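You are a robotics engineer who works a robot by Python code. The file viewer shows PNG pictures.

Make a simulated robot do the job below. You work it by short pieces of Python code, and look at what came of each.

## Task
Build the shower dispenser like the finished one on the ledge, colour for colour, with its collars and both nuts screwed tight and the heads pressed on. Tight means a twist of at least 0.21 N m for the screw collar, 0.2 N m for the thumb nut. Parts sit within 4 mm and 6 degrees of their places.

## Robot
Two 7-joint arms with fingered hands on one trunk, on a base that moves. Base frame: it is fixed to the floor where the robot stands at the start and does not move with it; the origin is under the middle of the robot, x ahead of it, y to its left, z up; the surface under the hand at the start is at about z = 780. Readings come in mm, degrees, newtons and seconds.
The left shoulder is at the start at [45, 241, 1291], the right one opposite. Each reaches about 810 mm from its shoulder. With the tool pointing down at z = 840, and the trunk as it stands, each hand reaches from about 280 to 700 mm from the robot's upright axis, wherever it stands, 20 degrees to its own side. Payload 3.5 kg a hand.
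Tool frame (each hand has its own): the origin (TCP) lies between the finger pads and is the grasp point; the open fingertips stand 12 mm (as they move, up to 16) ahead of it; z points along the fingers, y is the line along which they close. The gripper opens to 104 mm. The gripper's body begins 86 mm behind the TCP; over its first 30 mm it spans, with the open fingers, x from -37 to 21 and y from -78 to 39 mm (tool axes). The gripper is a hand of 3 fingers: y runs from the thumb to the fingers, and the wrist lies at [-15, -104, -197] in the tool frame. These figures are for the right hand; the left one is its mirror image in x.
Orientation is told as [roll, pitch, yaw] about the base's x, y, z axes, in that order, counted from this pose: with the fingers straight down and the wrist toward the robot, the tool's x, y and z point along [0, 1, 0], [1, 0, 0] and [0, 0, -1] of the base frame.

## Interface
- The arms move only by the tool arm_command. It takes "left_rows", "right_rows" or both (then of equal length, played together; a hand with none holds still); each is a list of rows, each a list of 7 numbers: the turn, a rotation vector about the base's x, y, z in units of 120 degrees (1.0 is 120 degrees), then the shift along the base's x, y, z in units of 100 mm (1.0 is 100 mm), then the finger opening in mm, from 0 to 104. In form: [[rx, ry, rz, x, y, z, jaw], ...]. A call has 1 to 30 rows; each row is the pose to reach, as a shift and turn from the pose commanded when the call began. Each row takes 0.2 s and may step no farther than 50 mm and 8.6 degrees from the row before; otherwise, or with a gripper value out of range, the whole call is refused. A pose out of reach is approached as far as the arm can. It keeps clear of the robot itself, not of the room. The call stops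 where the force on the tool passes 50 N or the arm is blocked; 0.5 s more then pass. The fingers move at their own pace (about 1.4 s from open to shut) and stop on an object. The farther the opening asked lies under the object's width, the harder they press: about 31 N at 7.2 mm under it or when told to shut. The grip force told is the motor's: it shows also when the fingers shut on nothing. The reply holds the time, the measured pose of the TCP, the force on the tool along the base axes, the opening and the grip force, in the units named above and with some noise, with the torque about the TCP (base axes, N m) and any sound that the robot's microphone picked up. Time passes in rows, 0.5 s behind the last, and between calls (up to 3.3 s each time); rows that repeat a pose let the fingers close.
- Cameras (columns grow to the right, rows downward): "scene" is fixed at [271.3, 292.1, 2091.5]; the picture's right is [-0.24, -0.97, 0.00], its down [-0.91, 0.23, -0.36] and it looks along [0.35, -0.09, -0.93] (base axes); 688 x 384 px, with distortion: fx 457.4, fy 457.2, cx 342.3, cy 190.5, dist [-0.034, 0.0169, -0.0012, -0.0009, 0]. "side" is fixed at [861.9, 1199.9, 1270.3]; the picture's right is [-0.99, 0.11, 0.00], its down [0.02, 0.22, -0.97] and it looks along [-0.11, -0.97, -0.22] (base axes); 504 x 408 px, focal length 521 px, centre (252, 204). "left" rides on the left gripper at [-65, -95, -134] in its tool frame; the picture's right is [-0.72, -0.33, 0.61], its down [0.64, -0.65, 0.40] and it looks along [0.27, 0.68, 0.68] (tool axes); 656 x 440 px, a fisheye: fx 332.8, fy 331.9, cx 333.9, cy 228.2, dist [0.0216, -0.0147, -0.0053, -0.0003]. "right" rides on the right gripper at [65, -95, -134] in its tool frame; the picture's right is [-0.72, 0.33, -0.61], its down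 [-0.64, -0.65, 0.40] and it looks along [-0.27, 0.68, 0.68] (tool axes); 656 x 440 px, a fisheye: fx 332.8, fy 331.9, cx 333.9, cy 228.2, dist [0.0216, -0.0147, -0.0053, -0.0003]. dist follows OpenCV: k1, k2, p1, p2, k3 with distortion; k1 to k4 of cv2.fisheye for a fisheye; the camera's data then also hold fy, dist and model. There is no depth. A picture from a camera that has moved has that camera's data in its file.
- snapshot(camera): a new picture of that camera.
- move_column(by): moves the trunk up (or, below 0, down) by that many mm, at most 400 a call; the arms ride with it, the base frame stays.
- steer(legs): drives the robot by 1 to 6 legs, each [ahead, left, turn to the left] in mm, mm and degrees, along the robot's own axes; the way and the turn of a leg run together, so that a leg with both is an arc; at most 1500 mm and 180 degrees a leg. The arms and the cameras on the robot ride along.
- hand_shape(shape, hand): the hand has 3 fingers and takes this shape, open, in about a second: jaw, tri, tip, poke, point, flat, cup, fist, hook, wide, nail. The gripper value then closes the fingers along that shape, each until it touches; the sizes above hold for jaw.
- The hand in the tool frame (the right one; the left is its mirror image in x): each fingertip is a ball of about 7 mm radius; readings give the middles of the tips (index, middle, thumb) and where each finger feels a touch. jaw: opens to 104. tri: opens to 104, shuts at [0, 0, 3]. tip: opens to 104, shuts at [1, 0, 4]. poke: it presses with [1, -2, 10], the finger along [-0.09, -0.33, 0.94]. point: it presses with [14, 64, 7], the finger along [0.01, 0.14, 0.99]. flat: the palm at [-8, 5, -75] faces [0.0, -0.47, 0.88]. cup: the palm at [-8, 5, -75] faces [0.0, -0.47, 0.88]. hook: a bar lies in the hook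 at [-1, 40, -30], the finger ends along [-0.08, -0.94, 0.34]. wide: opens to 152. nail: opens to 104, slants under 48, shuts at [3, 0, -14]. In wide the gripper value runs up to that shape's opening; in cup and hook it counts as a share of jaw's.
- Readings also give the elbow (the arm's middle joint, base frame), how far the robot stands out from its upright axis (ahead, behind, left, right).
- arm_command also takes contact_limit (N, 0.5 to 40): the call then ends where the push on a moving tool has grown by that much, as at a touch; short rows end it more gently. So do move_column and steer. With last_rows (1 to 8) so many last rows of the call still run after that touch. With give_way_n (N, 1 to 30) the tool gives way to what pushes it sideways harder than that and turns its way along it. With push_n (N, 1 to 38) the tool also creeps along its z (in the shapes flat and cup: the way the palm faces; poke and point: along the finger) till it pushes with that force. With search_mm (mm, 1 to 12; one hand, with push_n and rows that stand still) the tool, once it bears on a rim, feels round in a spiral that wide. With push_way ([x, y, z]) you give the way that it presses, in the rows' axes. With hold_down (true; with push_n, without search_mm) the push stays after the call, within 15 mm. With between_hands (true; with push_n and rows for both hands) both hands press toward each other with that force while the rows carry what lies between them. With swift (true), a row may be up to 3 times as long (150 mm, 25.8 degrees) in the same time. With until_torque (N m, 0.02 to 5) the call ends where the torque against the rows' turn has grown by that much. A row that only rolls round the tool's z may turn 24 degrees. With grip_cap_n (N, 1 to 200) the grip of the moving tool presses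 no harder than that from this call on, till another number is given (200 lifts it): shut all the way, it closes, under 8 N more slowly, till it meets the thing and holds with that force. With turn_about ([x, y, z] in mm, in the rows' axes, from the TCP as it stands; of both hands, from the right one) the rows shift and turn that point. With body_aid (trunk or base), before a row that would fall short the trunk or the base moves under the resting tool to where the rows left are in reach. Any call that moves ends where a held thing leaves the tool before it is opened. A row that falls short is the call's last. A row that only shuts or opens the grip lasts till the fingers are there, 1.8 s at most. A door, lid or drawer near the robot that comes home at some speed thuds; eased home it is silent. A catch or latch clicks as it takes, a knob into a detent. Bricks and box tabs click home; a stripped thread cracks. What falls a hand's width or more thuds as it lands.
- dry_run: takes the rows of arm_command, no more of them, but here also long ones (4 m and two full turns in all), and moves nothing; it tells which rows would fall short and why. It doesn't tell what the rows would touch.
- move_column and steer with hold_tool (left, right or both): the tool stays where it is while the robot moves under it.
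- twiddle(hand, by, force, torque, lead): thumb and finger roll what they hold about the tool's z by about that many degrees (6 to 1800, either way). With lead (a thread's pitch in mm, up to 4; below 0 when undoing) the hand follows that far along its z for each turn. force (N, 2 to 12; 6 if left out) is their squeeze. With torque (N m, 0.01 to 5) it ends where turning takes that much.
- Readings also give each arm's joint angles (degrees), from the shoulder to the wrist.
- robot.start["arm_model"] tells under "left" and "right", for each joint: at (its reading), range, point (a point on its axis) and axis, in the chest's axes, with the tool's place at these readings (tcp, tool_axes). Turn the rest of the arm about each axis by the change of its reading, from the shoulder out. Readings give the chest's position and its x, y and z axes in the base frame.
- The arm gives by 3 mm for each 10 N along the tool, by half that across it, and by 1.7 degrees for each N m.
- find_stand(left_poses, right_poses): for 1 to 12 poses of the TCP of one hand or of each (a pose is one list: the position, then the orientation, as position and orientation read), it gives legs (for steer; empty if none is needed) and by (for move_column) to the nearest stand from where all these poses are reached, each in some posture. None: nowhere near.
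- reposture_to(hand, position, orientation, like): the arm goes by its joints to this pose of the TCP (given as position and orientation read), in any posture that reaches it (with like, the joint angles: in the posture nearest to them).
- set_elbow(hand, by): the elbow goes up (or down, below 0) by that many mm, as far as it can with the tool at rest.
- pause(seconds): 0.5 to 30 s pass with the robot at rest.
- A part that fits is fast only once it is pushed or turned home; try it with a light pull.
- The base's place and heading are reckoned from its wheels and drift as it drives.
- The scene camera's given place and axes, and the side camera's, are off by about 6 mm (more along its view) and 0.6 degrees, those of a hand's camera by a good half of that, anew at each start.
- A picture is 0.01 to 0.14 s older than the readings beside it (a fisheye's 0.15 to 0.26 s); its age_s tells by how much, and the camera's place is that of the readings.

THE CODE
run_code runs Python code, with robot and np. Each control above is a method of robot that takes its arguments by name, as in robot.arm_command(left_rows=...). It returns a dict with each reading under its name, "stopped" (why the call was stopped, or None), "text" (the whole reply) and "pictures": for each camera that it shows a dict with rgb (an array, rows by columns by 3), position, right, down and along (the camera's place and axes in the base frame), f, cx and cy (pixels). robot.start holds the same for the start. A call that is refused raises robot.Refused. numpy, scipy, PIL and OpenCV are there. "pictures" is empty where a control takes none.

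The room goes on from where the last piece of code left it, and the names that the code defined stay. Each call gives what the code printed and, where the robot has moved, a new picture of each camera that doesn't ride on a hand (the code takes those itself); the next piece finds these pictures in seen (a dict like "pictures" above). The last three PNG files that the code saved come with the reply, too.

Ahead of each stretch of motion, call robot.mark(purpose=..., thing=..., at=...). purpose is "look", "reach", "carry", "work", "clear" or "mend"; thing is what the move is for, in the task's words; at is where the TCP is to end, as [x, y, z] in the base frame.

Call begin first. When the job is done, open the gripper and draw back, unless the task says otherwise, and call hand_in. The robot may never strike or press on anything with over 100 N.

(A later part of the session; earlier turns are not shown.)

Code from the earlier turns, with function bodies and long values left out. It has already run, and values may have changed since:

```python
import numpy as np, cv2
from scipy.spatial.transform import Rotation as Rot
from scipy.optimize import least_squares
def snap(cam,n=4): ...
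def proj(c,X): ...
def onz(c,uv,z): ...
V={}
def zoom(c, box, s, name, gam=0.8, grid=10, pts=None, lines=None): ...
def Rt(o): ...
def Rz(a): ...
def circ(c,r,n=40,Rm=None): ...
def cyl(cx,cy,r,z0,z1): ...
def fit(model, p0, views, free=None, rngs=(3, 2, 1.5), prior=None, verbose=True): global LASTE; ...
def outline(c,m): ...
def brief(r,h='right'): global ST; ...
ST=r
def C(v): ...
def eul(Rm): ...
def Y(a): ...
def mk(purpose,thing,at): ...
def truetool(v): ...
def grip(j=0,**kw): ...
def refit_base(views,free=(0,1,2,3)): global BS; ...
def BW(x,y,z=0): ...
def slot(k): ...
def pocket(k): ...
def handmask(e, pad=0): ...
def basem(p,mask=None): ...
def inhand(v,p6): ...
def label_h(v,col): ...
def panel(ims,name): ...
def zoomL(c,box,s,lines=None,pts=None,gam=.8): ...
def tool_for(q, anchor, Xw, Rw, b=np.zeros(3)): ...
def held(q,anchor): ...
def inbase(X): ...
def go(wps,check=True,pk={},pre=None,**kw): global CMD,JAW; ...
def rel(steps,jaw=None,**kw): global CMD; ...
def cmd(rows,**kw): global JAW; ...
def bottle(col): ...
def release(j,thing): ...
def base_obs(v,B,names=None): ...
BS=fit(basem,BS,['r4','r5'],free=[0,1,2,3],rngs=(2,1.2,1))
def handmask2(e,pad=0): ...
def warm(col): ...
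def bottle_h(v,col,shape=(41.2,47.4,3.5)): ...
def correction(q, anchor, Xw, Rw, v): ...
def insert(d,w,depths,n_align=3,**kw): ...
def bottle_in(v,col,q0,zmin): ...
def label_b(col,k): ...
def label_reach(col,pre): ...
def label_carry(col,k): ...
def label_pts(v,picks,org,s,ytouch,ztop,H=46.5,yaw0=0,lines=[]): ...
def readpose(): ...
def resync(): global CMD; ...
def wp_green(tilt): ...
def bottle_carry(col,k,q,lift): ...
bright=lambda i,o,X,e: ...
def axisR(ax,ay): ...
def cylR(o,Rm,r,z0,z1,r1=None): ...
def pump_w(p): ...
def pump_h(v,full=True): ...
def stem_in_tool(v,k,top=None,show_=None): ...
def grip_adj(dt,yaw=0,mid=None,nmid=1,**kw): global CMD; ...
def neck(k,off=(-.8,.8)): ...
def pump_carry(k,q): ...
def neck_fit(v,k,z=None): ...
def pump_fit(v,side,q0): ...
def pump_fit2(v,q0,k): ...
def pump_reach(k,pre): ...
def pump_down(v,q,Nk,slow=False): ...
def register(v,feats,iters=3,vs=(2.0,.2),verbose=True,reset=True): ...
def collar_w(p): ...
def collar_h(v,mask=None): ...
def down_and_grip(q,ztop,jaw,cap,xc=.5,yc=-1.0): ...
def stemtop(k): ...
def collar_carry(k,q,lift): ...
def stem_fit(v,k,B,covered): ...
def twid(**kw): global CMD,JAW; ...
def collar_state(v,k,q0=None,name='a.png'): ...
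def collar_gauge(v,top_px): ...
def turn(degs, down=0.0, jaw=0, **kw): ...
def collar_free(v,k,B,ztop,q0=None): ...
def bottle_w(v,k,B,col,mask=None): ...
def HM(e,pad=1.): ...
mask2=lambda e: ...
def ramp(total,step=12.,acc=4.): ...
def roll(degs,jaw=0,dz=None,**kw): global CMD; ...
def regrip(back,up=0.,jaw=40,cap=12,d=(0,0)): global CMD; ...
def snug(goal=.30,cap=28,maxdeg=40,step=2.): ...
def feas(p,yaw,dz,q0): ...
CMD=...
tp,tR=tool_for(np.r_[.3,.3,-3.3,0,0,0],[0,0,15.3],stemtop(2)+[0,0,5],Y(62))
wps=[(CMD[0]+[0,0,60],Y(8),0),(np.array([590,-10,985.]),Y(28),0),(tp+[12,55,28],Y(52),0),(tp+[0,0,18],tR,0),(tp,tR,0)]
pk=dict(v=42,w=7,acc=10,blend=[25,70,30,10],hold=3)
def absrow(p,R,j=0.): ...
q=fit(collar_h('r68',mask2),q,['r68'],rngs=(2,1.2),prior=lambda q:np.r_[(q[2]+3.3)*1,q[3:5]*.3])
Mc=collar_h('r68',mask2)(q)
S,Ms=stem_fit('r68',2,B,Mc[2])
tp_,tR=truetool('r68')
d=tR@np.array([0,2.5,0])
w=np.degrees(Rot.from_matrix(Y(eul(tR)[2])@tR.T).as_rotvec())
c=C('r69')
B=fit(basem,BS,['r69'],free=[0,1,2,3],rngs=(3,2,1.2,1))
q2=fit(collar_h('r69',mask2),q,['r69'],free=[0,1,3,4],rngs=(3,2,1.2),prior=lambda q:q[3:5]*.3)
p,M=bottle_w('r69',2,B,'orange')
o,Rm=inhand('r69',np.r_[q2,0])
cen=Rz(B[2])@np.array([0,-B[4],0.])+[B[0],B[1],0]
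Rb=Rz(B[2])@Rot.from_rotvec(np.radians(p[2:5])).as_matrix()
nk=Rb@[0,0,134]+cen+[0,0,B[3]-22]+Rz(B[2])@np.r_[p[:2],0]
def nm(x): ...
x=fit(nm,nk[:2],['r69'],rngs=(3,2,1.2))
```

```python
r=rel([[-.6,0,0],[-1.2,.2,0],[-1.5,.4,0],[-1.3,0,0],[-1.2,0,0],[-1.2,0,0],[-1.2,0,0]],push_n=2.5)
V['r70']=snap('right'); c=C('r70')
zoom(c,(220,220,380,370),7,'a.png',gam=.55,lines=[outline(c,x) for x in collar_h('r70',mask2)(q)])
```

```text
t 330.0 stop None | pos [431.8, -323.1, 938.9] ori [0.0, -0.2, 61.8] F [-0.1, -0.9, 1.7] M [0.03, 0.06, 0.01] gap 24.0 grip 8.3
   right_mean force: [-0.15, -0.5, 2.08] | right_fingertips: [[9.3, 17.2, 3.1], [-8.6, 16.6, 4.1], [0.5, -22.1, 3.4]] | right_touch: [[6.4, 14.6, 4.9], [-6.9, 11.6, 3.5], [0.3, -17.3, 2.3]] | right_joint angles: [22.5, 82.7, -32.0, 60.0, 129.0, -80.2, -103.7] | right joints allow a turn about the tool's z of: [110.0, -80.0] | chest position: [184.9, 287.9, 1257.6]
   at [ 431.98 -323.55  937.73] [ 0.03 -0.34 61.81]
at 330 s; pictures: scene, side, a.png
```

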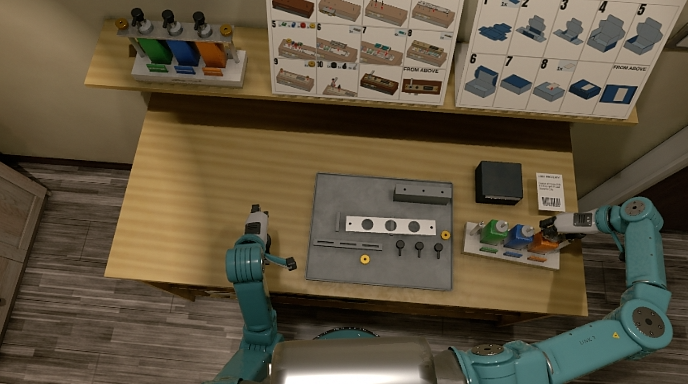

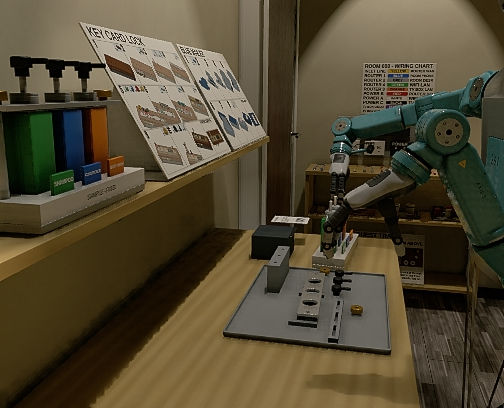

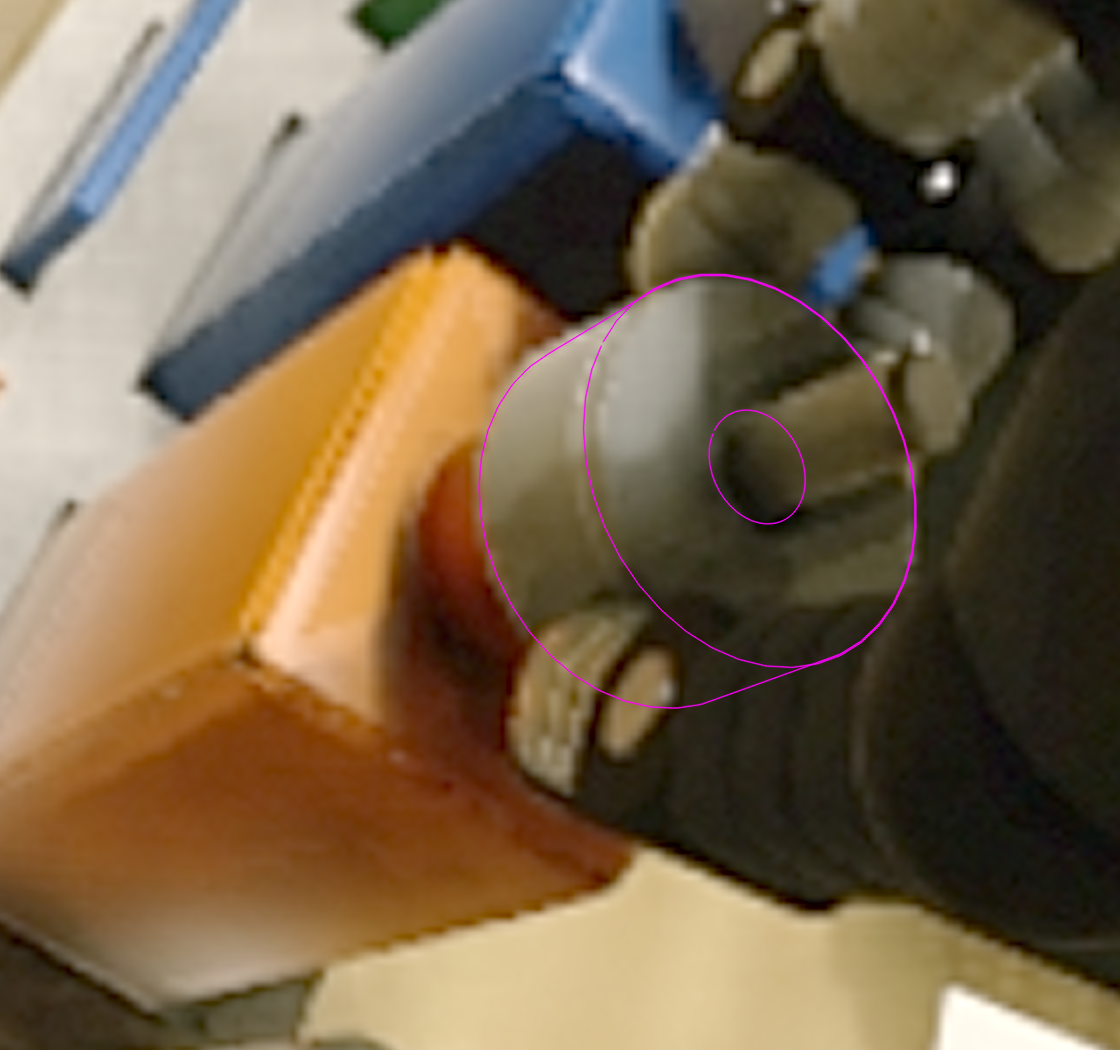

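```python
V['r71']=snap('right',10); v='r71'; c=C(v)
B=fit(basem,BS,[v],free=[0,1,2,3],rngs=(3,2,1.2,1))
p,M=bottle_w(v,2,B,'orange'); cen=Rz(B[2])@np.array([0,-B[4],0.])+[B[0],B[1],0]
Rb=Rz(B[2])@Rot.from_rotvec(np.radians(p[2:5])).as_matrix(); nk=Rb@[0,0,134]+cen+[0,0,B[3]-22]+Rz(B[2])@np.r_[p[:2],0]
St=onz(c,[353.6,277.1],B[3]+144.3)[0]
st=cylR(St,np.eye(3),4,0,-17); poly=proj(c,outline(c,(st,'hull',None))).astype(np.float32)
t=lambda i,o_,X,e:~(np.array([cv2.pointPolygonTest(poly,(float(a),float(b)),True)>-1.5 for a,b in e])|HM(e))
def cm(x):
    Rm=Rot.from_rotvec(np.radians([x[2],x[3],0])).as_matrix(); o=np.array([x[0],x[1],B[3]+112])
    return [(cylR(o,Rm,x[4],0,15.3),'hull',t)]
x=fit(cm,[nk[0],nk[1],0,0,16],[v],rngs=(4,3,2,1.2),prior=lambda x:np.r_[x[2:4]*.6,(x[4]-16)*2])
poly2=proj(c,outline(c,cm(x)[0])).astype(np.float32)
cov=lambda e:np.array([cv2.pointPolygonTest(poly2,(float(a),float(b)),True)>-2 for a,b in e])|HM(e,2)
nm=lambda x:[(cyl(x[0],x[1],11.9,B[3]+96,B[3]+112),'hull',lambda i,o_,X,e:~cov(e))]
n_=fit(nm,nk[:2],[v],rngs=(3,2,1.2))
print('pocket',cen[:2],'neck by body',nk[:2],'neck',n_,'collar bottom',x[:2],'stem top',St[:2],'tcp',truetool(v)[0])
panel([zoom(c,(260,245,370,335),7,None,gam=.55),zoom(c,(260,245,370,335),7,None,gam=.55,lines=[outline(c,m) for m in cm(x)+nm(n_)+[(st,'hull',None)]])],'a.png')
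```

```text
fit [ 460.94 -263.34  -24.88  814.85   68.16   44.19   50.19  -42.04    6.07   47.09  -10.92   90.34  270.59  119.12] n 534 med 0.14 sd [0.04 0.04 0.02 0.12]
fit [-0.6   0.2   0.03 -1.38 -1.51] n 68 med 0.13 sd [0.52 0.68 0.35 0.2  1.04]
fit [ 430.68 -324.03    4.85   -0.05   16.03] n 75 med 0.21 sd [0.1  0.16 0.88 0.64 0.07]
fit [ 427.72 -325.63] n 20 med 0.24 sd [0.12 0.16]
pocket [ 432.26 -325.17] neck by body [ 428.86 -323.39] neck [ 427.72 -325.63] collar bottom [ 430.68 -324.03] stem top [ 433.9  -323.94] tcp [ 432.02 -323.53  937.66]
at 330 s; pictures: a.png
```

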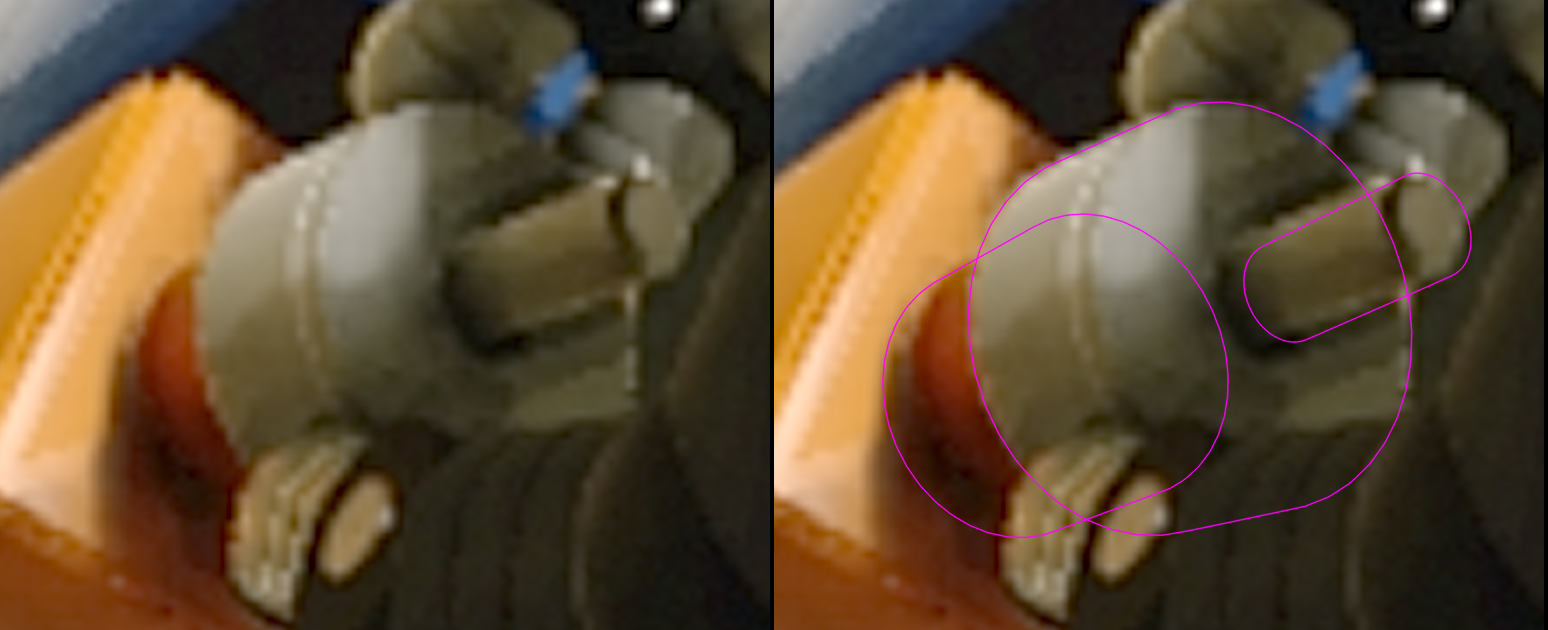

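```python
panel([zoom(C(v),(265,245,370,340),6,None,gam=.45) for v in ('r58','r71')],'a.png')
panel([zoom(C(v),(250,245,370,340),6,None,gam=.45) for v in ('r68','r69')],'b.png')
pts=np.array([(190,268),(160,292),(140,330),(137,360),(150,410),(180,460),(215,490)])/7+[260,245]
X=np.array([onz(c,u,B[3]+96)[0] for u in pts]); s=least_squares(lambda x:np.linalg.norm(X[:,:2]-x,axis=1)-11.9,nk[:2]); print(s.x,s.fun)
```

```text
[ 430.81 -323.1 ] [-0.52 -0.1   0.33  0.36 -0.03 -0.19 -0.28]
at 330 s; pictures: a.png, b.png
```

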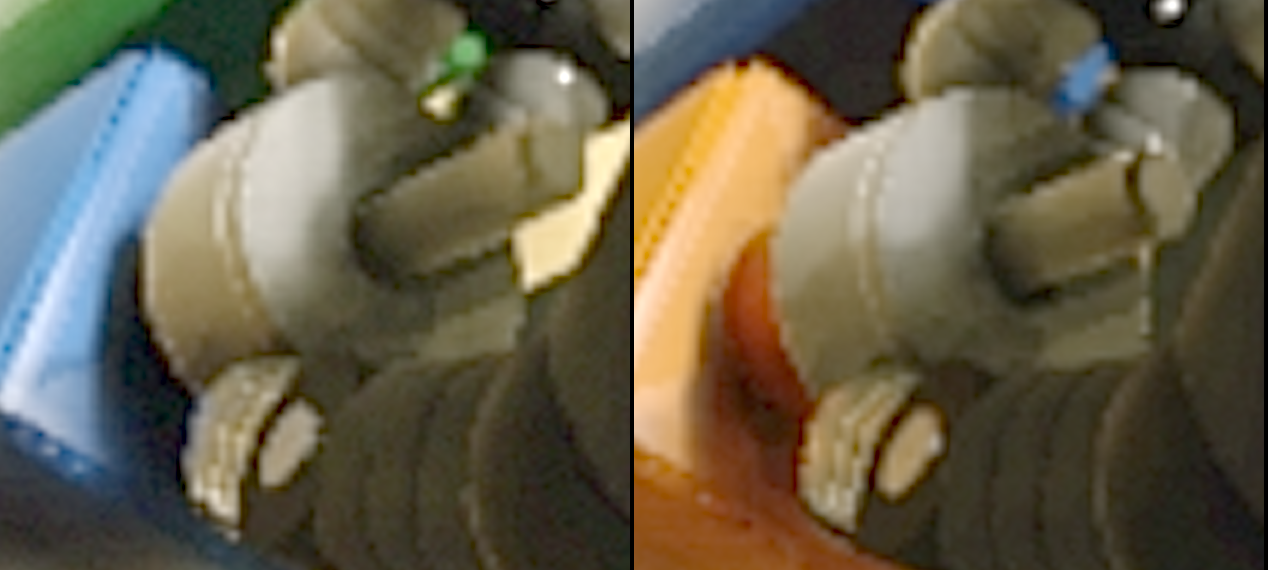

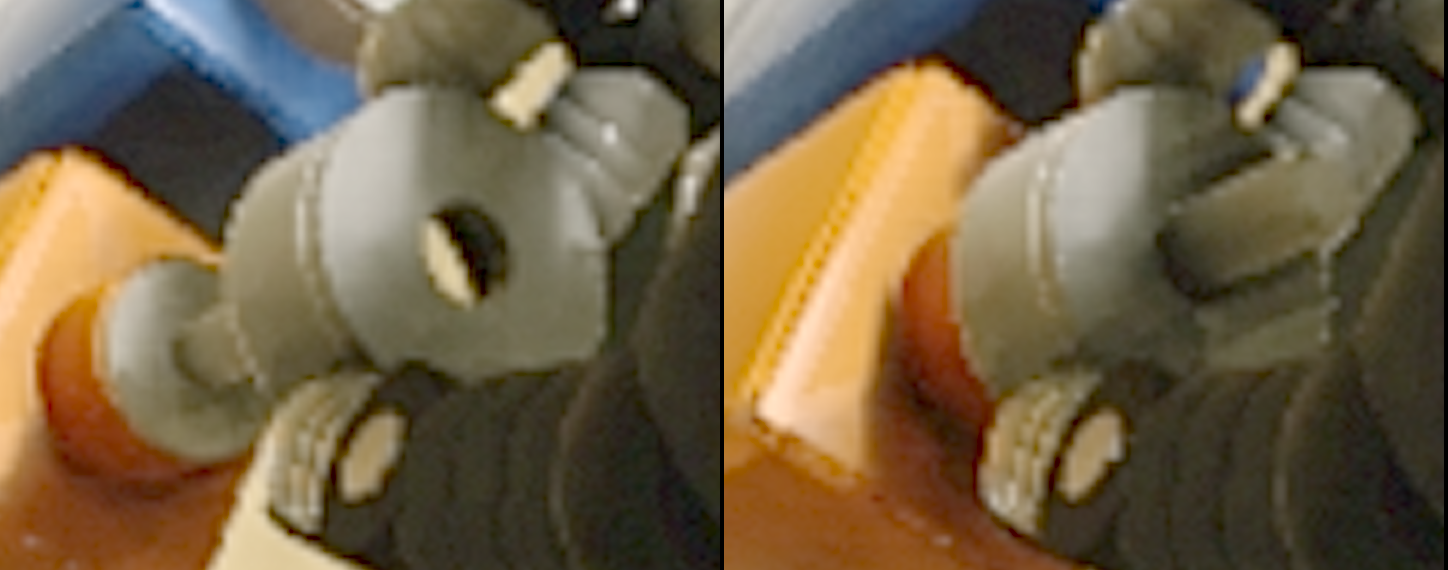

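```python
mk('mend','screw collar',[433,-324.5,935])
r=rel([[0,0,2.2],[1.2,-.3,3.0],[1.5,-.4,3.0],[1.5,-.4,3.0]])
V['r72']=snap('right',8); v='r72'; c=C(v)
B=fit(basem,BS,[v],free=[0,1,2,3],rngs=(3,2,1.2,1)); cen=Rz(B[2])@np.array([0,-B[4],0.])+[B[0],B[1],0]
q2=fit(collar_h(v,mask2),q,[v],free=[0,1,3,4],rngs=(3,2,1.2),prior=lambda q:q[3:5]*.3)
o,Rm=inhand(v,np.r_[q2,0]); ob=o+Rm[:,2]*15.3
print('pocket',cen[:2],'collar top',o,'bottom',ob,ob[2]-B[3])
panel([zoom(c,(260,245,370,340),7,None,gam=.5),zoom(c,(260,245,370,340),7,None,gam=.5,lines=[outline(c,m) for m in collar_h(v,mask2)(q2)+[(cyl(cen[0]+.86,cen[1]+.19,11.9,B[3]+96,B[3]+112),'hull',None)]])],'a.png')
```

```text
t 331.2 stop None | pos [435.1, -323.7, 940.3] ori [0.0, -0.2, 61.8] F [0.1, -0.8, -1.6] M [0.0, 0.0, -0.01] gap 24.4 grip 8.7
   right_fingertips: [[9.3, 17.2, 3.1], [-8.6, 16.6, 4.1], [0.5, -22.1, 3.4]] | right_touch: [[6.0, 13.1, 3.4], [-6.6, 12.1, 3.3], [0.5, -16.6, 3.4]] | right_joint angles: [23.4, 82.3, -31.8, 59.6, 128.1, -80.9, -103.3] | right joints allow a turn about the tool's z of: [110.0, -80.0] | chest position: [185.0, 287.7, 1257.6]
   at [ 433.1  -324.48  940.35] [-0.   -0.27 61.78]
fit [ 460.03 -263.99  -24.94  815.36   68.16   44.19   50.19  -42.04    6.07   47.09  -10.92   90.34  270.59  119.12] n 538 med 0.13 sd [0.04 0.04 0.02 0.12]
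fit [ 0.56 -1.83 -3.54 -1.9   1.39] n 101 med 0.23 sd [0.06 0.09 0.58 0.38]
pocket [ 431.29 -325.8 ] collar top [ 431.74 -325.84  943.88] bottom [ 431.68 -325.15  928.6 ] 113.23740541977816
at 331 s; pictures: scene, side, a.png
```

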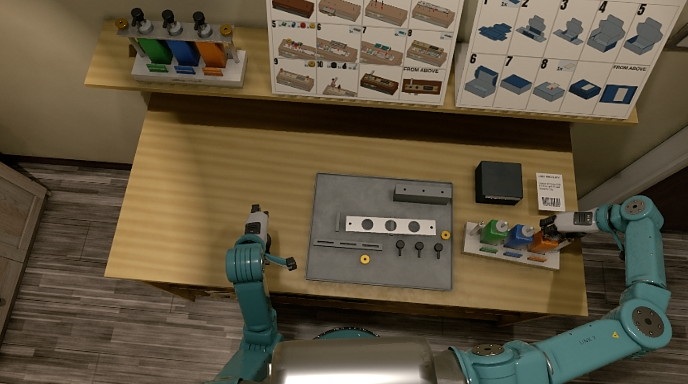

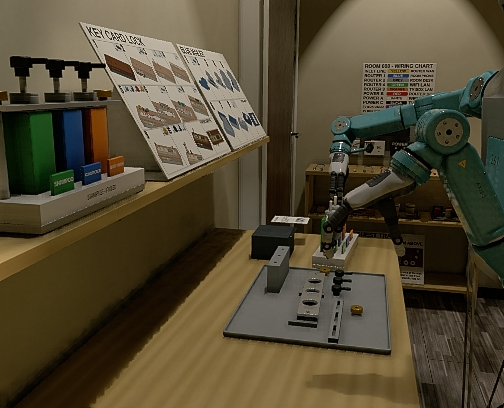

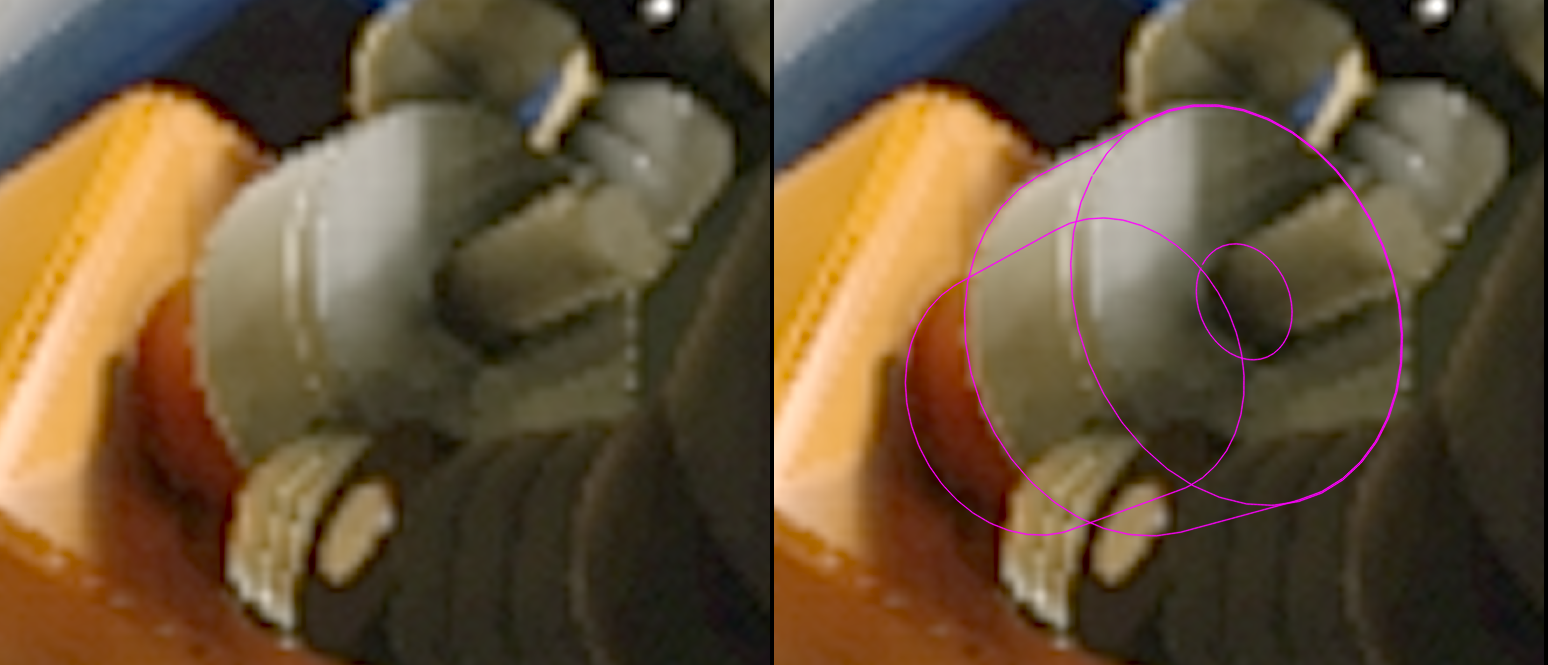

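```python
mk('work','screw collar',[433,-324.5,933])
r=roll(ramp(48,5,2.5),push_n=2.5,until_torque=.14)
V['r73']=snap('right',4); v='r73'; c=C(v)
zoom(c,(240,225,380,350),7,'a.png',gam=.5)
```

```text
t 334.0 stop None | pos [432.9, -323.7, 934.6] ori [0.0, -0.2, 13.9] F [0.7, -0.5, 3.6] M [-0.03, 0.02, 0.04] gap 23.8 grip 12.2
   right_fingertips: [[9.3, 17.2, 3.1], [-8.0, 16.5, 4.0], [-0.9, -21.9, 2.7]] | right_touch: [[6.4, 12.8, 3.2], [-6.6, 12.3, 3.8], [-1.1, -17.1, 3.1]] | right_joint angles: [17.1, 104.4, -56.6, 88.1, 165.0, -28.1, -83.1] | right joints allow a turn about the tool's z of: [60.0, -130.0] | chest position: [184.9, 287.9, 1257.6]
at 334 s; pictures: scene, side, a.png
```

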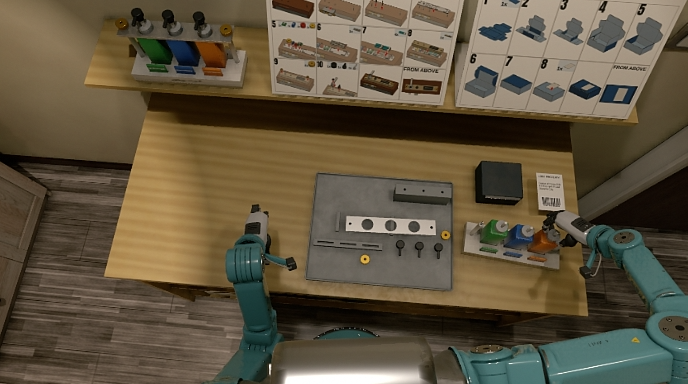

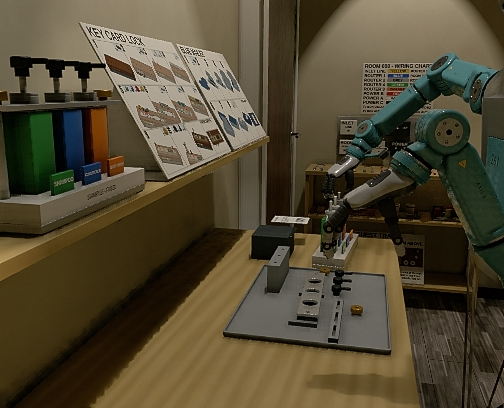

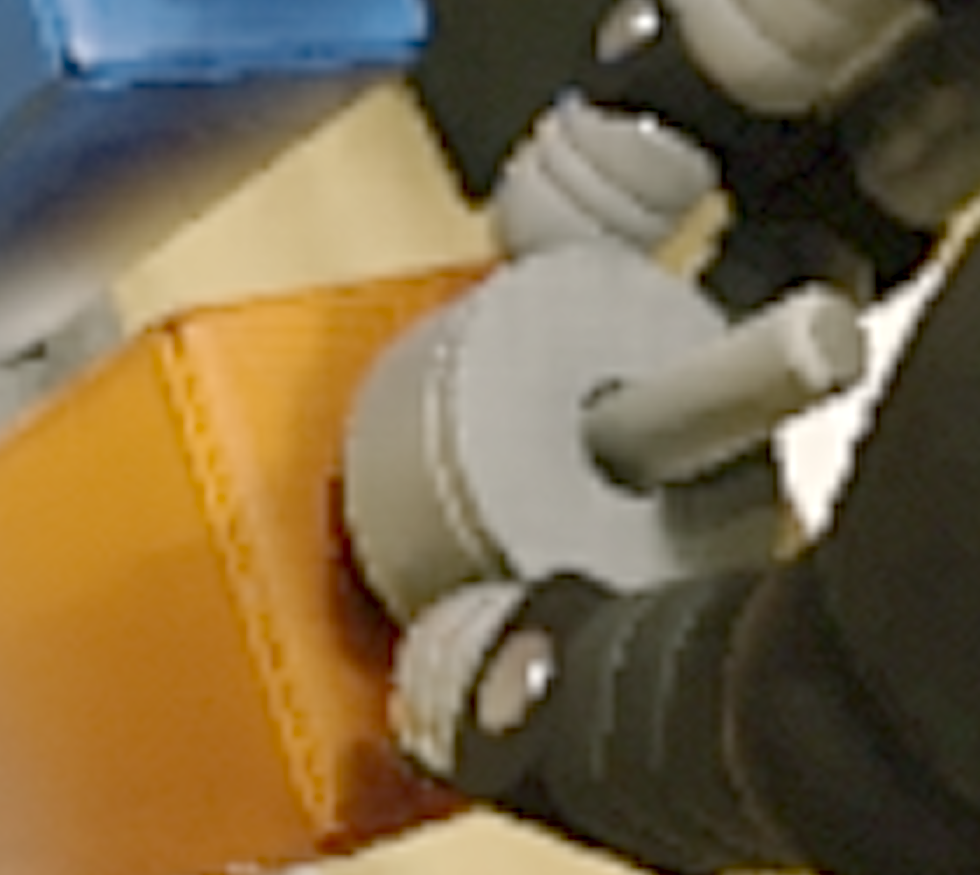

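```python
z=Rt(ST['right_orientation'])[:,2]
for tot in (90,150):
    rows=[[float(a) for a in (*(z*d/120),0,0,0,0)] for d in ramp(tot,10)]
    print(tot,robot.dry_run(right_rows=rows)['text'])
print(ST['right_elbow'])
```

```text
90 every row is in reach
right fingertips at the last pose, as now bent (base frame): [[447.0, -338.0, 930.0], [429.0, -342.0, 929.0], [428.0, -302.0, 930.0]]
150 every row is in reach
right fingertips at the last pose, as now bent (base frame): [[428.0, -342.0, 930.0], [415.0, -329.0, 929.0], [449.0, -307.0, 930.0]]
[153.0, -247.9, 1309.4]
at 334 s; pictures: scene, side
```

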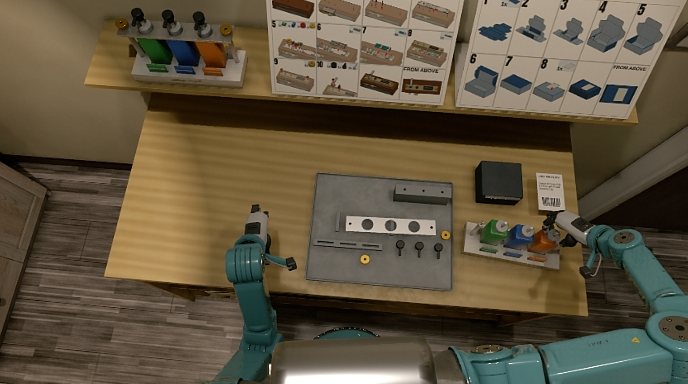

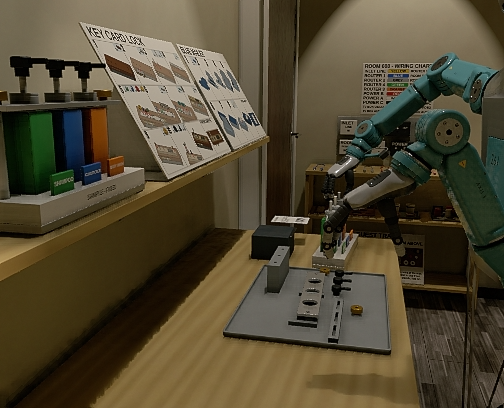

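```python
r=robot.set_elbow(hand='right',by=-170); brief(r); print(r['right_joint angles'],r['right_elbow'])
z=Rt(ST['right_orientation'])[:,2]
rows=[[float(a) for a in (*(z*d/120),0,0,0,0)] for d in ramp(145,11)]
t=robot.dry_run(right_rows=rows)['text']; print(t)
if 'every row is in reach' in t and r['stopped'] is None:
    r=roll(ramp(145,11),push_n=2,until_torque=.16)
    V['r74']=snap('right',2); zoom(C('r74'),(240,225,380,350),5,'a.png',gam=.5)
```

```text
t 337.5 stop None | pos [433.3, -323.2, 934.4] ori [0.2, -0.2, 14.1] F [0.5, -0.1, 3.1] M [0.01, 0.04, 0.02] gap 24.9 grip 12.2
[143.0, 114.7, -138.8, 88.2, 98.2, -57.9, -46.3] [93.7, -226.1, 1161.4]
every row is in reach
right fingertips at the last pose, as now bent (base frame): [[429.0, -342.0, 930.0], [417.0, -329.0, 930.0], [448.0, -307.0, 930.0]]
t 341.2 stop None | pos [433.8, -323.5, 933.0] ori [-0.1, 0.2, -131.3] F [-0.6, -0.6, 3.2] M [-0.06, 0.01, 0.07] gap 22.9 grip 11.8
   right_fingertips: [[9.3, 17.2, 3.1], [-9.1, 17.1, 4.3], [0.4, -21.8, 2.9]] | right_touch: [[6.6, 13.2, 4.5], [-7.4, 11.9, 3.4], [1.5, -16.8, 3.2]] | right_joint angles: [118.2, 74.0, -143.0, 94.0, 72.6, -89.2, 147.2] | right joints allow a turn about the tool's z of: [60.0, -270.0] | chest position: [185.5, 288.3, 1256.3]
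at 341 s; pictures: scene, side, a.png
```

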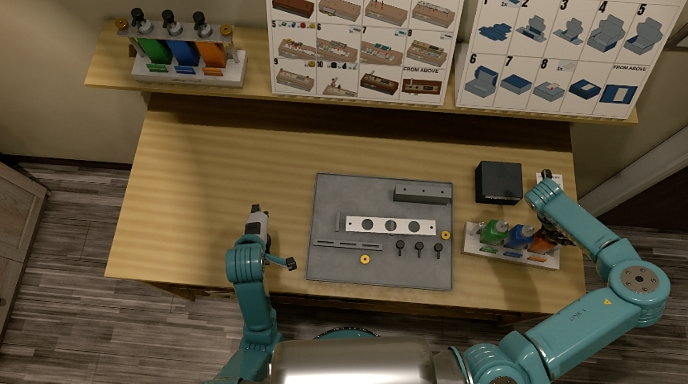

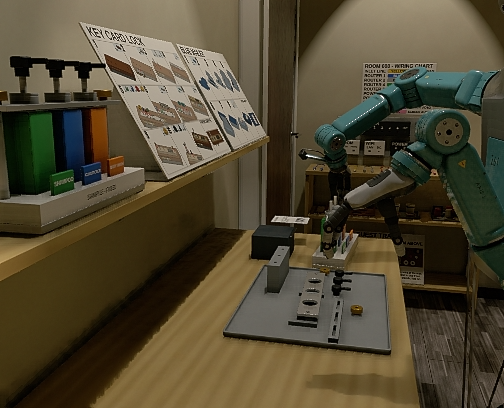

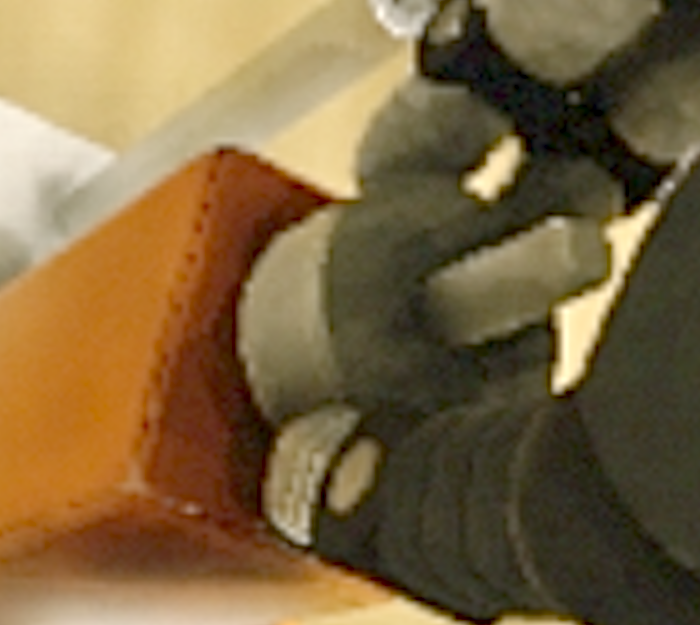

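```python
def ok_roll(deg):
    z=Rt(ST['right_orientation'])[:,2]
    t=robot.dry_run(right_rows=[[float(a) for a in (*(z*d/120),0,0,0,0)] for d in ramp(deg,12)])['text']
    if 'every row is in reach' not in t: print(t); return False
    return True
if ok_roll(-190):
    r=regrip(190,up=1.0); print(r['right_elbow'])
    V['r75']=snap('right',2)
    if ok_roll(195):
        mk('work','screw collar',np.array(ST['right_position'])-[0,0,2])
        r=roll(ramp(195,11),push_n=2,until_torque=.16); print(r['right_elbow'])
        V['r76']=snap('right',2)
        panel([zoom(C(v),(220,200,400,370),4,None,gam=.6,lines=[outline(C(v),x) for x in collar_h(v,mask2)(q)]) for v in ('r75','r76')],'a.png')
```

```text
t 346.5 stop None | pos [433.8, -323.8, 933.4] ori [-0.1, -0.2, 59.0] F [0.6, 0.5, 0.6] M [-0.01, 0.02, 0.01] gap 26.5 grip 11.3
   right_fingertips: [[8.8, 19.1, 3.7], [-8.6, 19.1, 3.2], [0.2, -20.2, 2.4]] | right_touch: [[6.8, 14.5, 4.1], [-6.4, 14.7, 3.0], [-0.3, -15.8, 2.2]] | right_joint angles: [99.5, 85.2, -124.2, 60.8, 145.5, -71.8, -108.7] | right joints allow a turn about the tool's z of: [60.0, -80.0] | chest position: [185.2, 287.6, 1257.2]
[193.9, -252.2, 1242.1]
t 351.2 stop None | pos [432.2, -323.2, 930.5] ori [0.4, 0.1, -136.1] F [-1.6, -0.7, 3.1] M [-0.04, 0.1, 0.06] gap 25.3 grip 12.0
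   right_fingertips: [[8.8, 19.1, 3.7], [-9.2, 17.7, 4.4], [0.2, -20.2, 2.4]] | right_touch: [[7.1, 15.4, 4.0], [-6.6, 13.6, 3.8], [-0.6, -15.6, 1.6]] | right_joint angles: [83.4, 77.7, -100.1, 91.3, 65.9, -99.1, 147.1] | right joints allow a turn about the tool's z of: [40.0, -110.0] | chest position: [184.9, 287.7, 1257.2]
[236.1, -247.5, 1230.2]
at 351 s; pictures: scene, side, a.png
```

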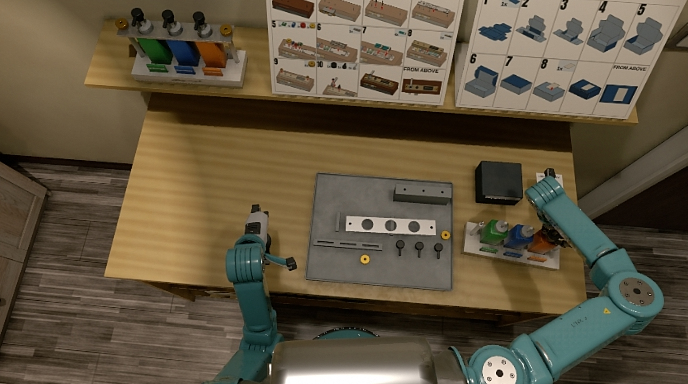

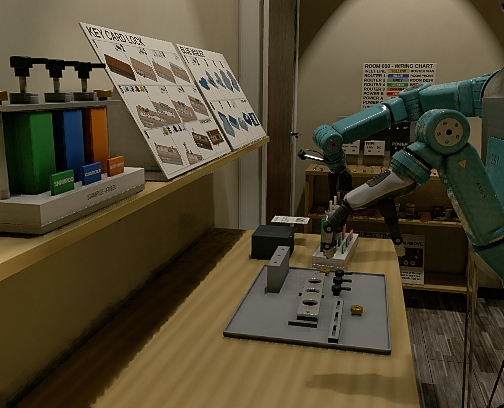

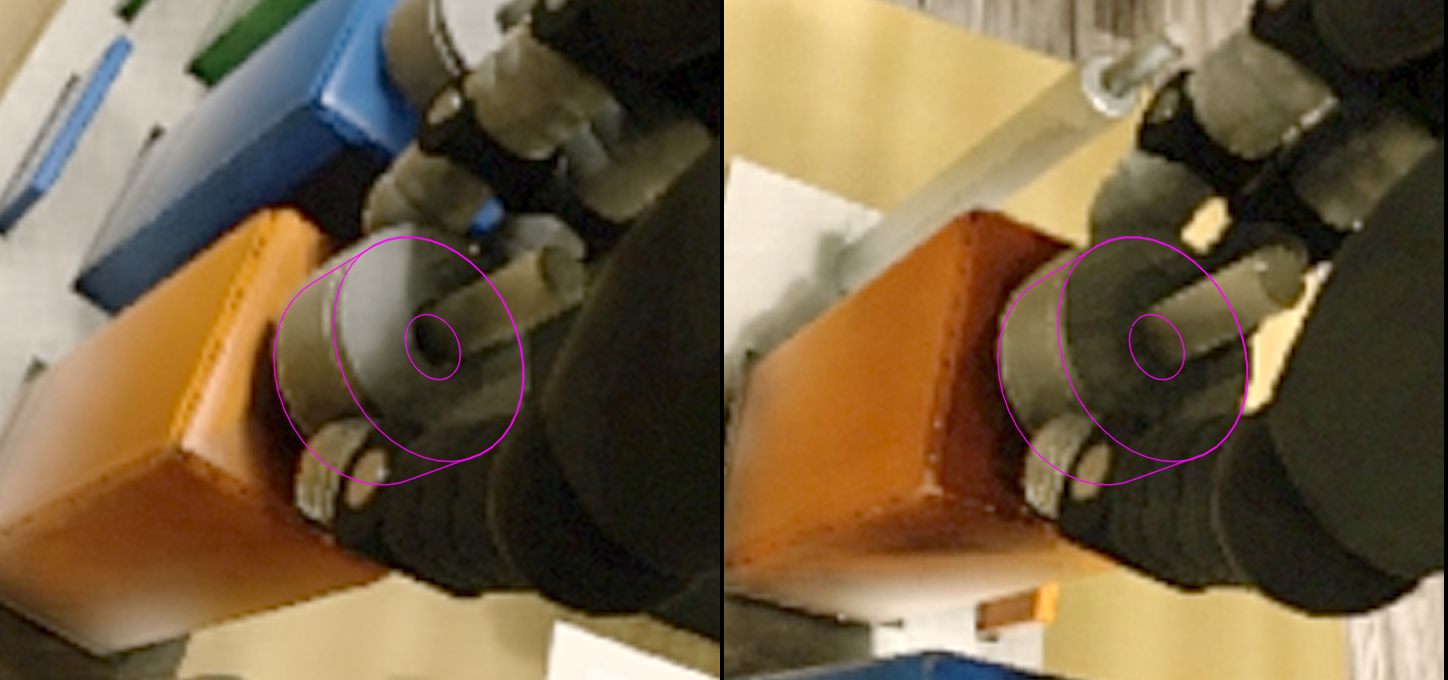

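```python
for up,step,tq in ((.8,11,.16),(1.0,8,.14)):
    if not ok_roll(-195): break
    r=regrip(195,up=up); print(r['right_elbow'])
    if r['stopped'] is not None or not ok_roll(195): break
    mk('work','screw collar',np.array(ST['right_position'])-[0,0,2])
    r=roll(ramp(195,step),push_n=1.5,until_torque=tq); print(r['right_elbow'])
    if r['stopped'] is not None: break
V['r77']=snap('right',3); v='r77'
zoom(C(v),(220,200,400,370),5,'a.png',gam=.6,lines=[outline(C(v),x) for x in collar_h(v,mask2)(q)])
```

```text
t 356.6 stop None | pos [432.5, -322.7, 930.8] ori [-0.9, 0.1, 58.9] F [-0.9, -0.3, 1.0] M [0.03, -0.05, -0.04] gap 26.6 grip 8.6
   right_fingertips: [[8.8, 17.8, 3.8], [-7.7, 17.2, 4.1], [0.0, -24.3, 3.1]] | right_touch: [[7.6, 13.3, 3.2], [-7.4, 12.4, 4.0], [1.1, -16.9, 3.2]] | right_joint angles: [79.3, 86.8, -100.8, 62.5, 141.6, -71.5, -106.9] | right joints allow a turn about the tool's z of: [60.0, -90.0] | chest position: [185.3, 287.2, 1254.9]
[190.1, -252.6, 1237.2]
t 361.2 stop None | pos [432.3, -323.5, 930.0] ori [1.1, 0.3, -136.1] F [-1.1, -0.4, 0.2] M [-0.07, 0.06, 0.04] gap 24.7 grip 12.2
   right_fingertips: [[8.8, 17.8, 3.8], [-9.9, 17.4, 3.0], [-0.3, -21.4, 2.7]] | right_touch: [[7.5, 14.2, 3.8], [-7.1, 13.1, 2.8], [1.0, -15.2, 2.0]] | right_joint angles: [66.1, 78.2, -79.3, 92.3, 61.7, -102.5, 146.0] | right joints allow a turn about the tool's z of: [40.0, -110.0] | chest position: [185.3, 287.3, 1254.9]
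[229.5, -251.8, 1212.7]
t 366.9 stop None | pos [434.4, -324.3, 931.8] ori [-1.3, -0.1, 58.9] F [-0.7, -0.4, 0.3] M [-0.01, 0.02, -0.01] gap 23.9 grip 5.6
   right_fingertips: [[8.6, 18.9, 4.4], [-8.6, 16.8, 4.9], [0.0, -24.1, 3.4]] | right_touch: [[5.8, 13.0, 3.7], [-6.2, 11.1, 5.2], [0.6, -18.3, 3.4]] | right_joint angles: [70.5, 86.9, -91.9, 62.4, 141.4, -71.2, -107.3] | right joints allow a turn about the tool's z of: [60.0, -90.0] | chest position: [184.1, 288.5, 1257.9]
[189.3, -255.6, 1236.5]
t 369.5 stop None | pos [434.2, -322.9, 931.0] ori [-0.1, -1.3, -13.2] F [-1.0, 0.3, 2.0] M [0.01, 0.03, 0.01] gap 21.4 grip 11.9
   right_fingertips: [[9.2, 17.6, 5.3], [-9.1, 18.1, 4.5], [-0.5, -20.6, 2.8]] | right_touch: [[5.4, 14.2, 4.4], [-7.1, 13.2, 3.6], [-0.2, -15.9, 2.0]] | right_joint angles: [20.5, 108.2, -62.5, 102.3, 89.1, -4.3, 14.4] | right hand out of reach, approached as far as the arm can: row 10 (row 10: the arm can't take that pose from this posture; short by 0.0 mm and 2.0 degrees) | right joints allow a turn about the tool's z of: [0.0, 0.0] | chest position: [183.8, 288.7, 1257.9]
[141.5, -246.7, 1327.5]
at 370 s; pictures: scene, side, a.png
```

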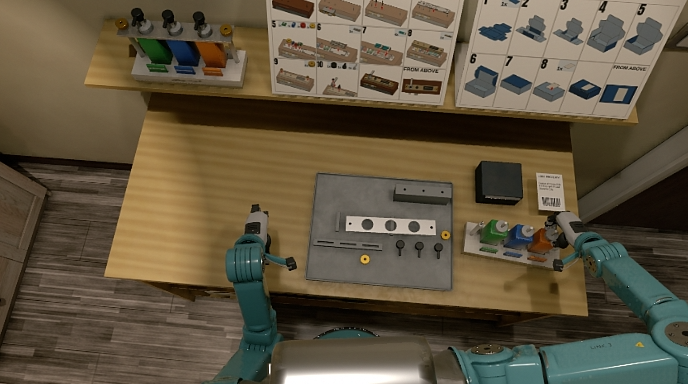

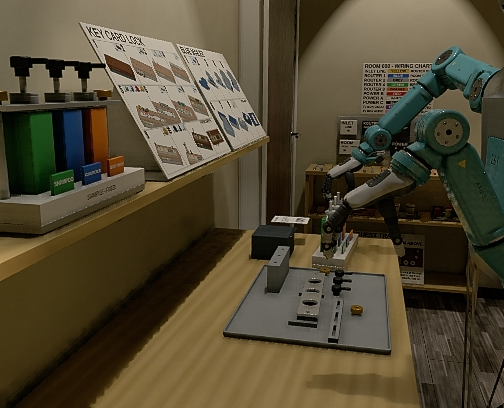

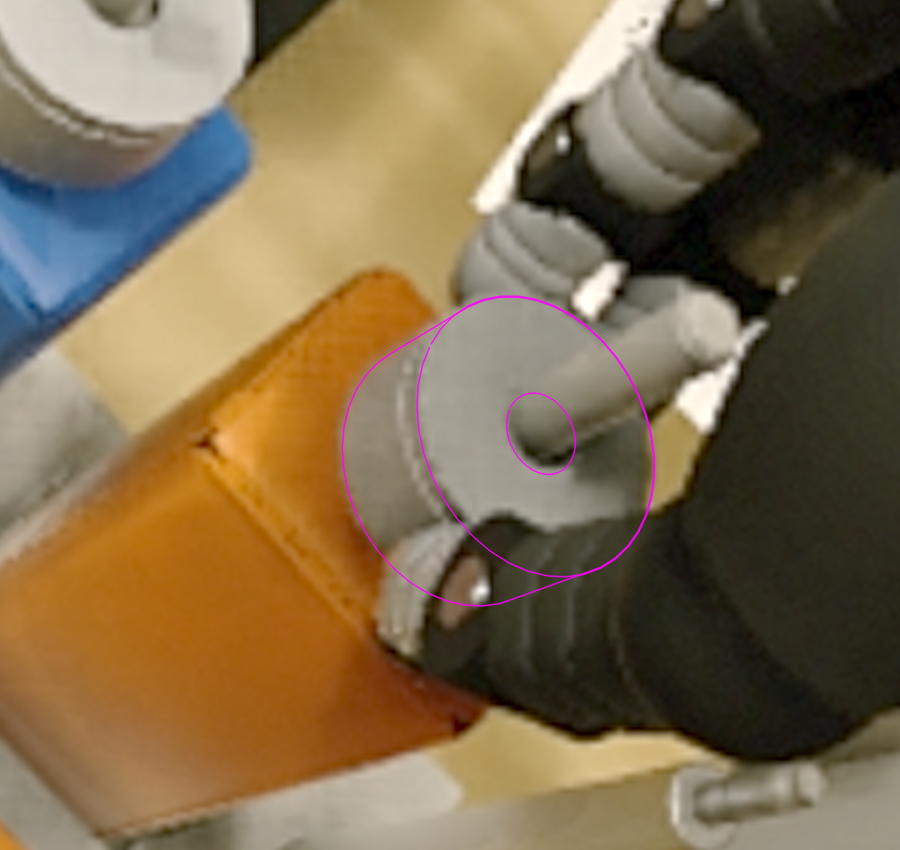

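```python
print(ST['text'])
z=Rt(ST['right_orientation'])[:,2]
for st in (4,8):
    print(st,robot.dry_run(right_rows=[[float(a) for a in (*(z*d/120),0,0,0,0)] for d in ramp(110,st)])['text'])
```

```text
time: 369.5
left_position: [587.4, 400.2, 1010.0]
left_orientation: [0.0, 0.0, -6.1]
left_force: [-0.4, 0.2, 0.2]
left_moment: [0.04, 0.0, 0.01]
left_finger_gap: 103.5
left_gripper_force: 0.1
left_shape: jaw
left_fingertips: [[-6.7, 58.1, 2.5], [11.6, 59.0, 4.4], [-0.3, -59.6, 1.6]]
left_joint angles: [20.8, -8.8, -12.4, 134.2, -13.9, -114.1, 2.8]
left_elbow: [328.1, 461.8, 975.2]
right_position: [434.2, -322.9, 931.0]
right_orientation: [-0.1, -1.3, -13.2]
right_force: [-1.0, 0.3, 2.0]
right_moment: [0.01, 0.03, 0.01]
right_finger_gap: 21.4
right_gripper_force: 11.9
right_shape: tri
right_fingertips: [[9.2, 17.6, 5.3], [-9.1, 18.1, 4.5], [-0.5, -20.6, 2.8]]
right_touch: [[5.4, 14.2, 4.4], [-7.1, 13.2, 3.6], [-0.2, -15.9, 2.0]]
right_joint angles: [20.5, 108.2, -62.5, 102.3, 89.1, -4.3, 14.4]
right_elbow: [141.5, -246.7, 1327.5]
right hand out of reach, approached as far as the arm can: row 10 (row 10: the arm can't take that pose from this posture; short by 0.0 mm and 2.0 degrees)
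right joints allow a turn about the tool's z of: [0.0, 0.0]
trunk travel left (down, up): [-351.0, 403.0]
robot x, y, heading: [150.5, 294.2, -6.4]
stands out: [498.0, 240.0, 301.0, 627.0]
chest position: [183.8, 288.7, 1257.9]
chest axes: [[0.9904, -0.1052, -0.0895], [0.1056, 0.9944, -0.0002], [0.089, -0.0093, 0.996]]
4 every row is in reach
right fingertips at the last pose, as now bent (base frame): [[431.0, -343.0, 925.0], [416.0, -334.0, 925.0], [445.0, -306.0, 927.0]]
8 every row is in reach
right fingertips at the last pose, as now bent (base frame): [[431.0, -343.0, 925.0], [416.0, -334.0, 925.0], [445.0, -306.0, 927.0]]
at 370 s; pictures: scene, side
```

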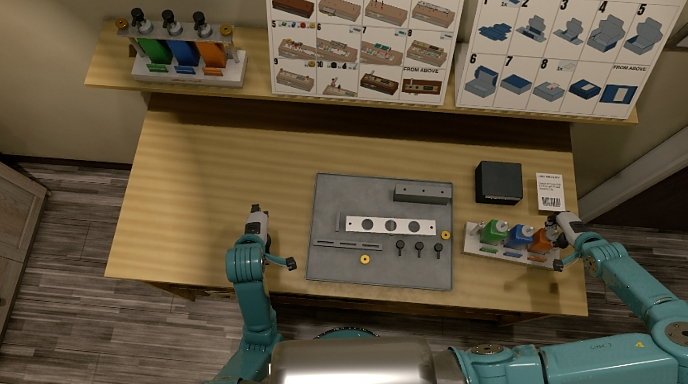

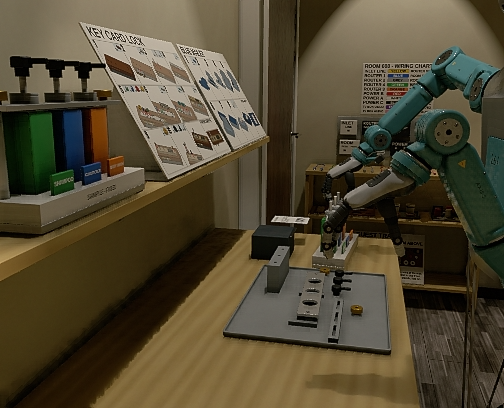

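```python
def roll_level(degs,**kw):
    global CMD
    Rc=Rt(ST['right_orientation']); y0=ST['right_orientation'][2]; CMD=None; rows=[]
    tilt=Rot.from_matrix(Y(y0)@Rc.T).as_rotvec()
    for i,d in enumerate(degs):
        Rm=Rz(-d)@Rot.from_rotvec(tilt*min(1,(i+1)/4)).as_matrix()
        rows.append([float(a) for a in (*(np.degrees(Rot.from_matrix(Rm).as_rotvec())/120),0,0,0,0)])
    return cmd(rows,**kw)
r=roll_level(ramp(115,6.5,2.5),push_n=1.5,until_torque=.14); print(r['right_elbow'])
```

```text
t 373.6 stop stopped in row 17 (right hand): the torque grew by the amount asked; the commanded pose is now the measured one | pos [432.1, -324.8, 930.7] ori [0.0, -0.2, -110.3] F [-0.4, -0.5, 0.5] M [-0.05, -0.01, 0.14] gap 21.1 grip 12.6
   right_fingertips: [[8.7, 17.3, 4.4], [-9.1, 18.1, 4.5], [-3.3, -20.5, 2.7]] | right_touch: [[6.2, 14.2, 4.6], [-6.8, 12.7, 4.1], [-2.4, -15.4, 2.8]] | right_joint angles: [54.6, 84.5, -71.2, 103.4, 50.9, -92.5, 128.9] | right joints allow a turn about the tool's z of: [70.0, -90.0] | chest position: [183.7, 288.4, 1257.9]
[198.9, -251.3, 1226.6]
at 374 s; pictures: scene, side
```

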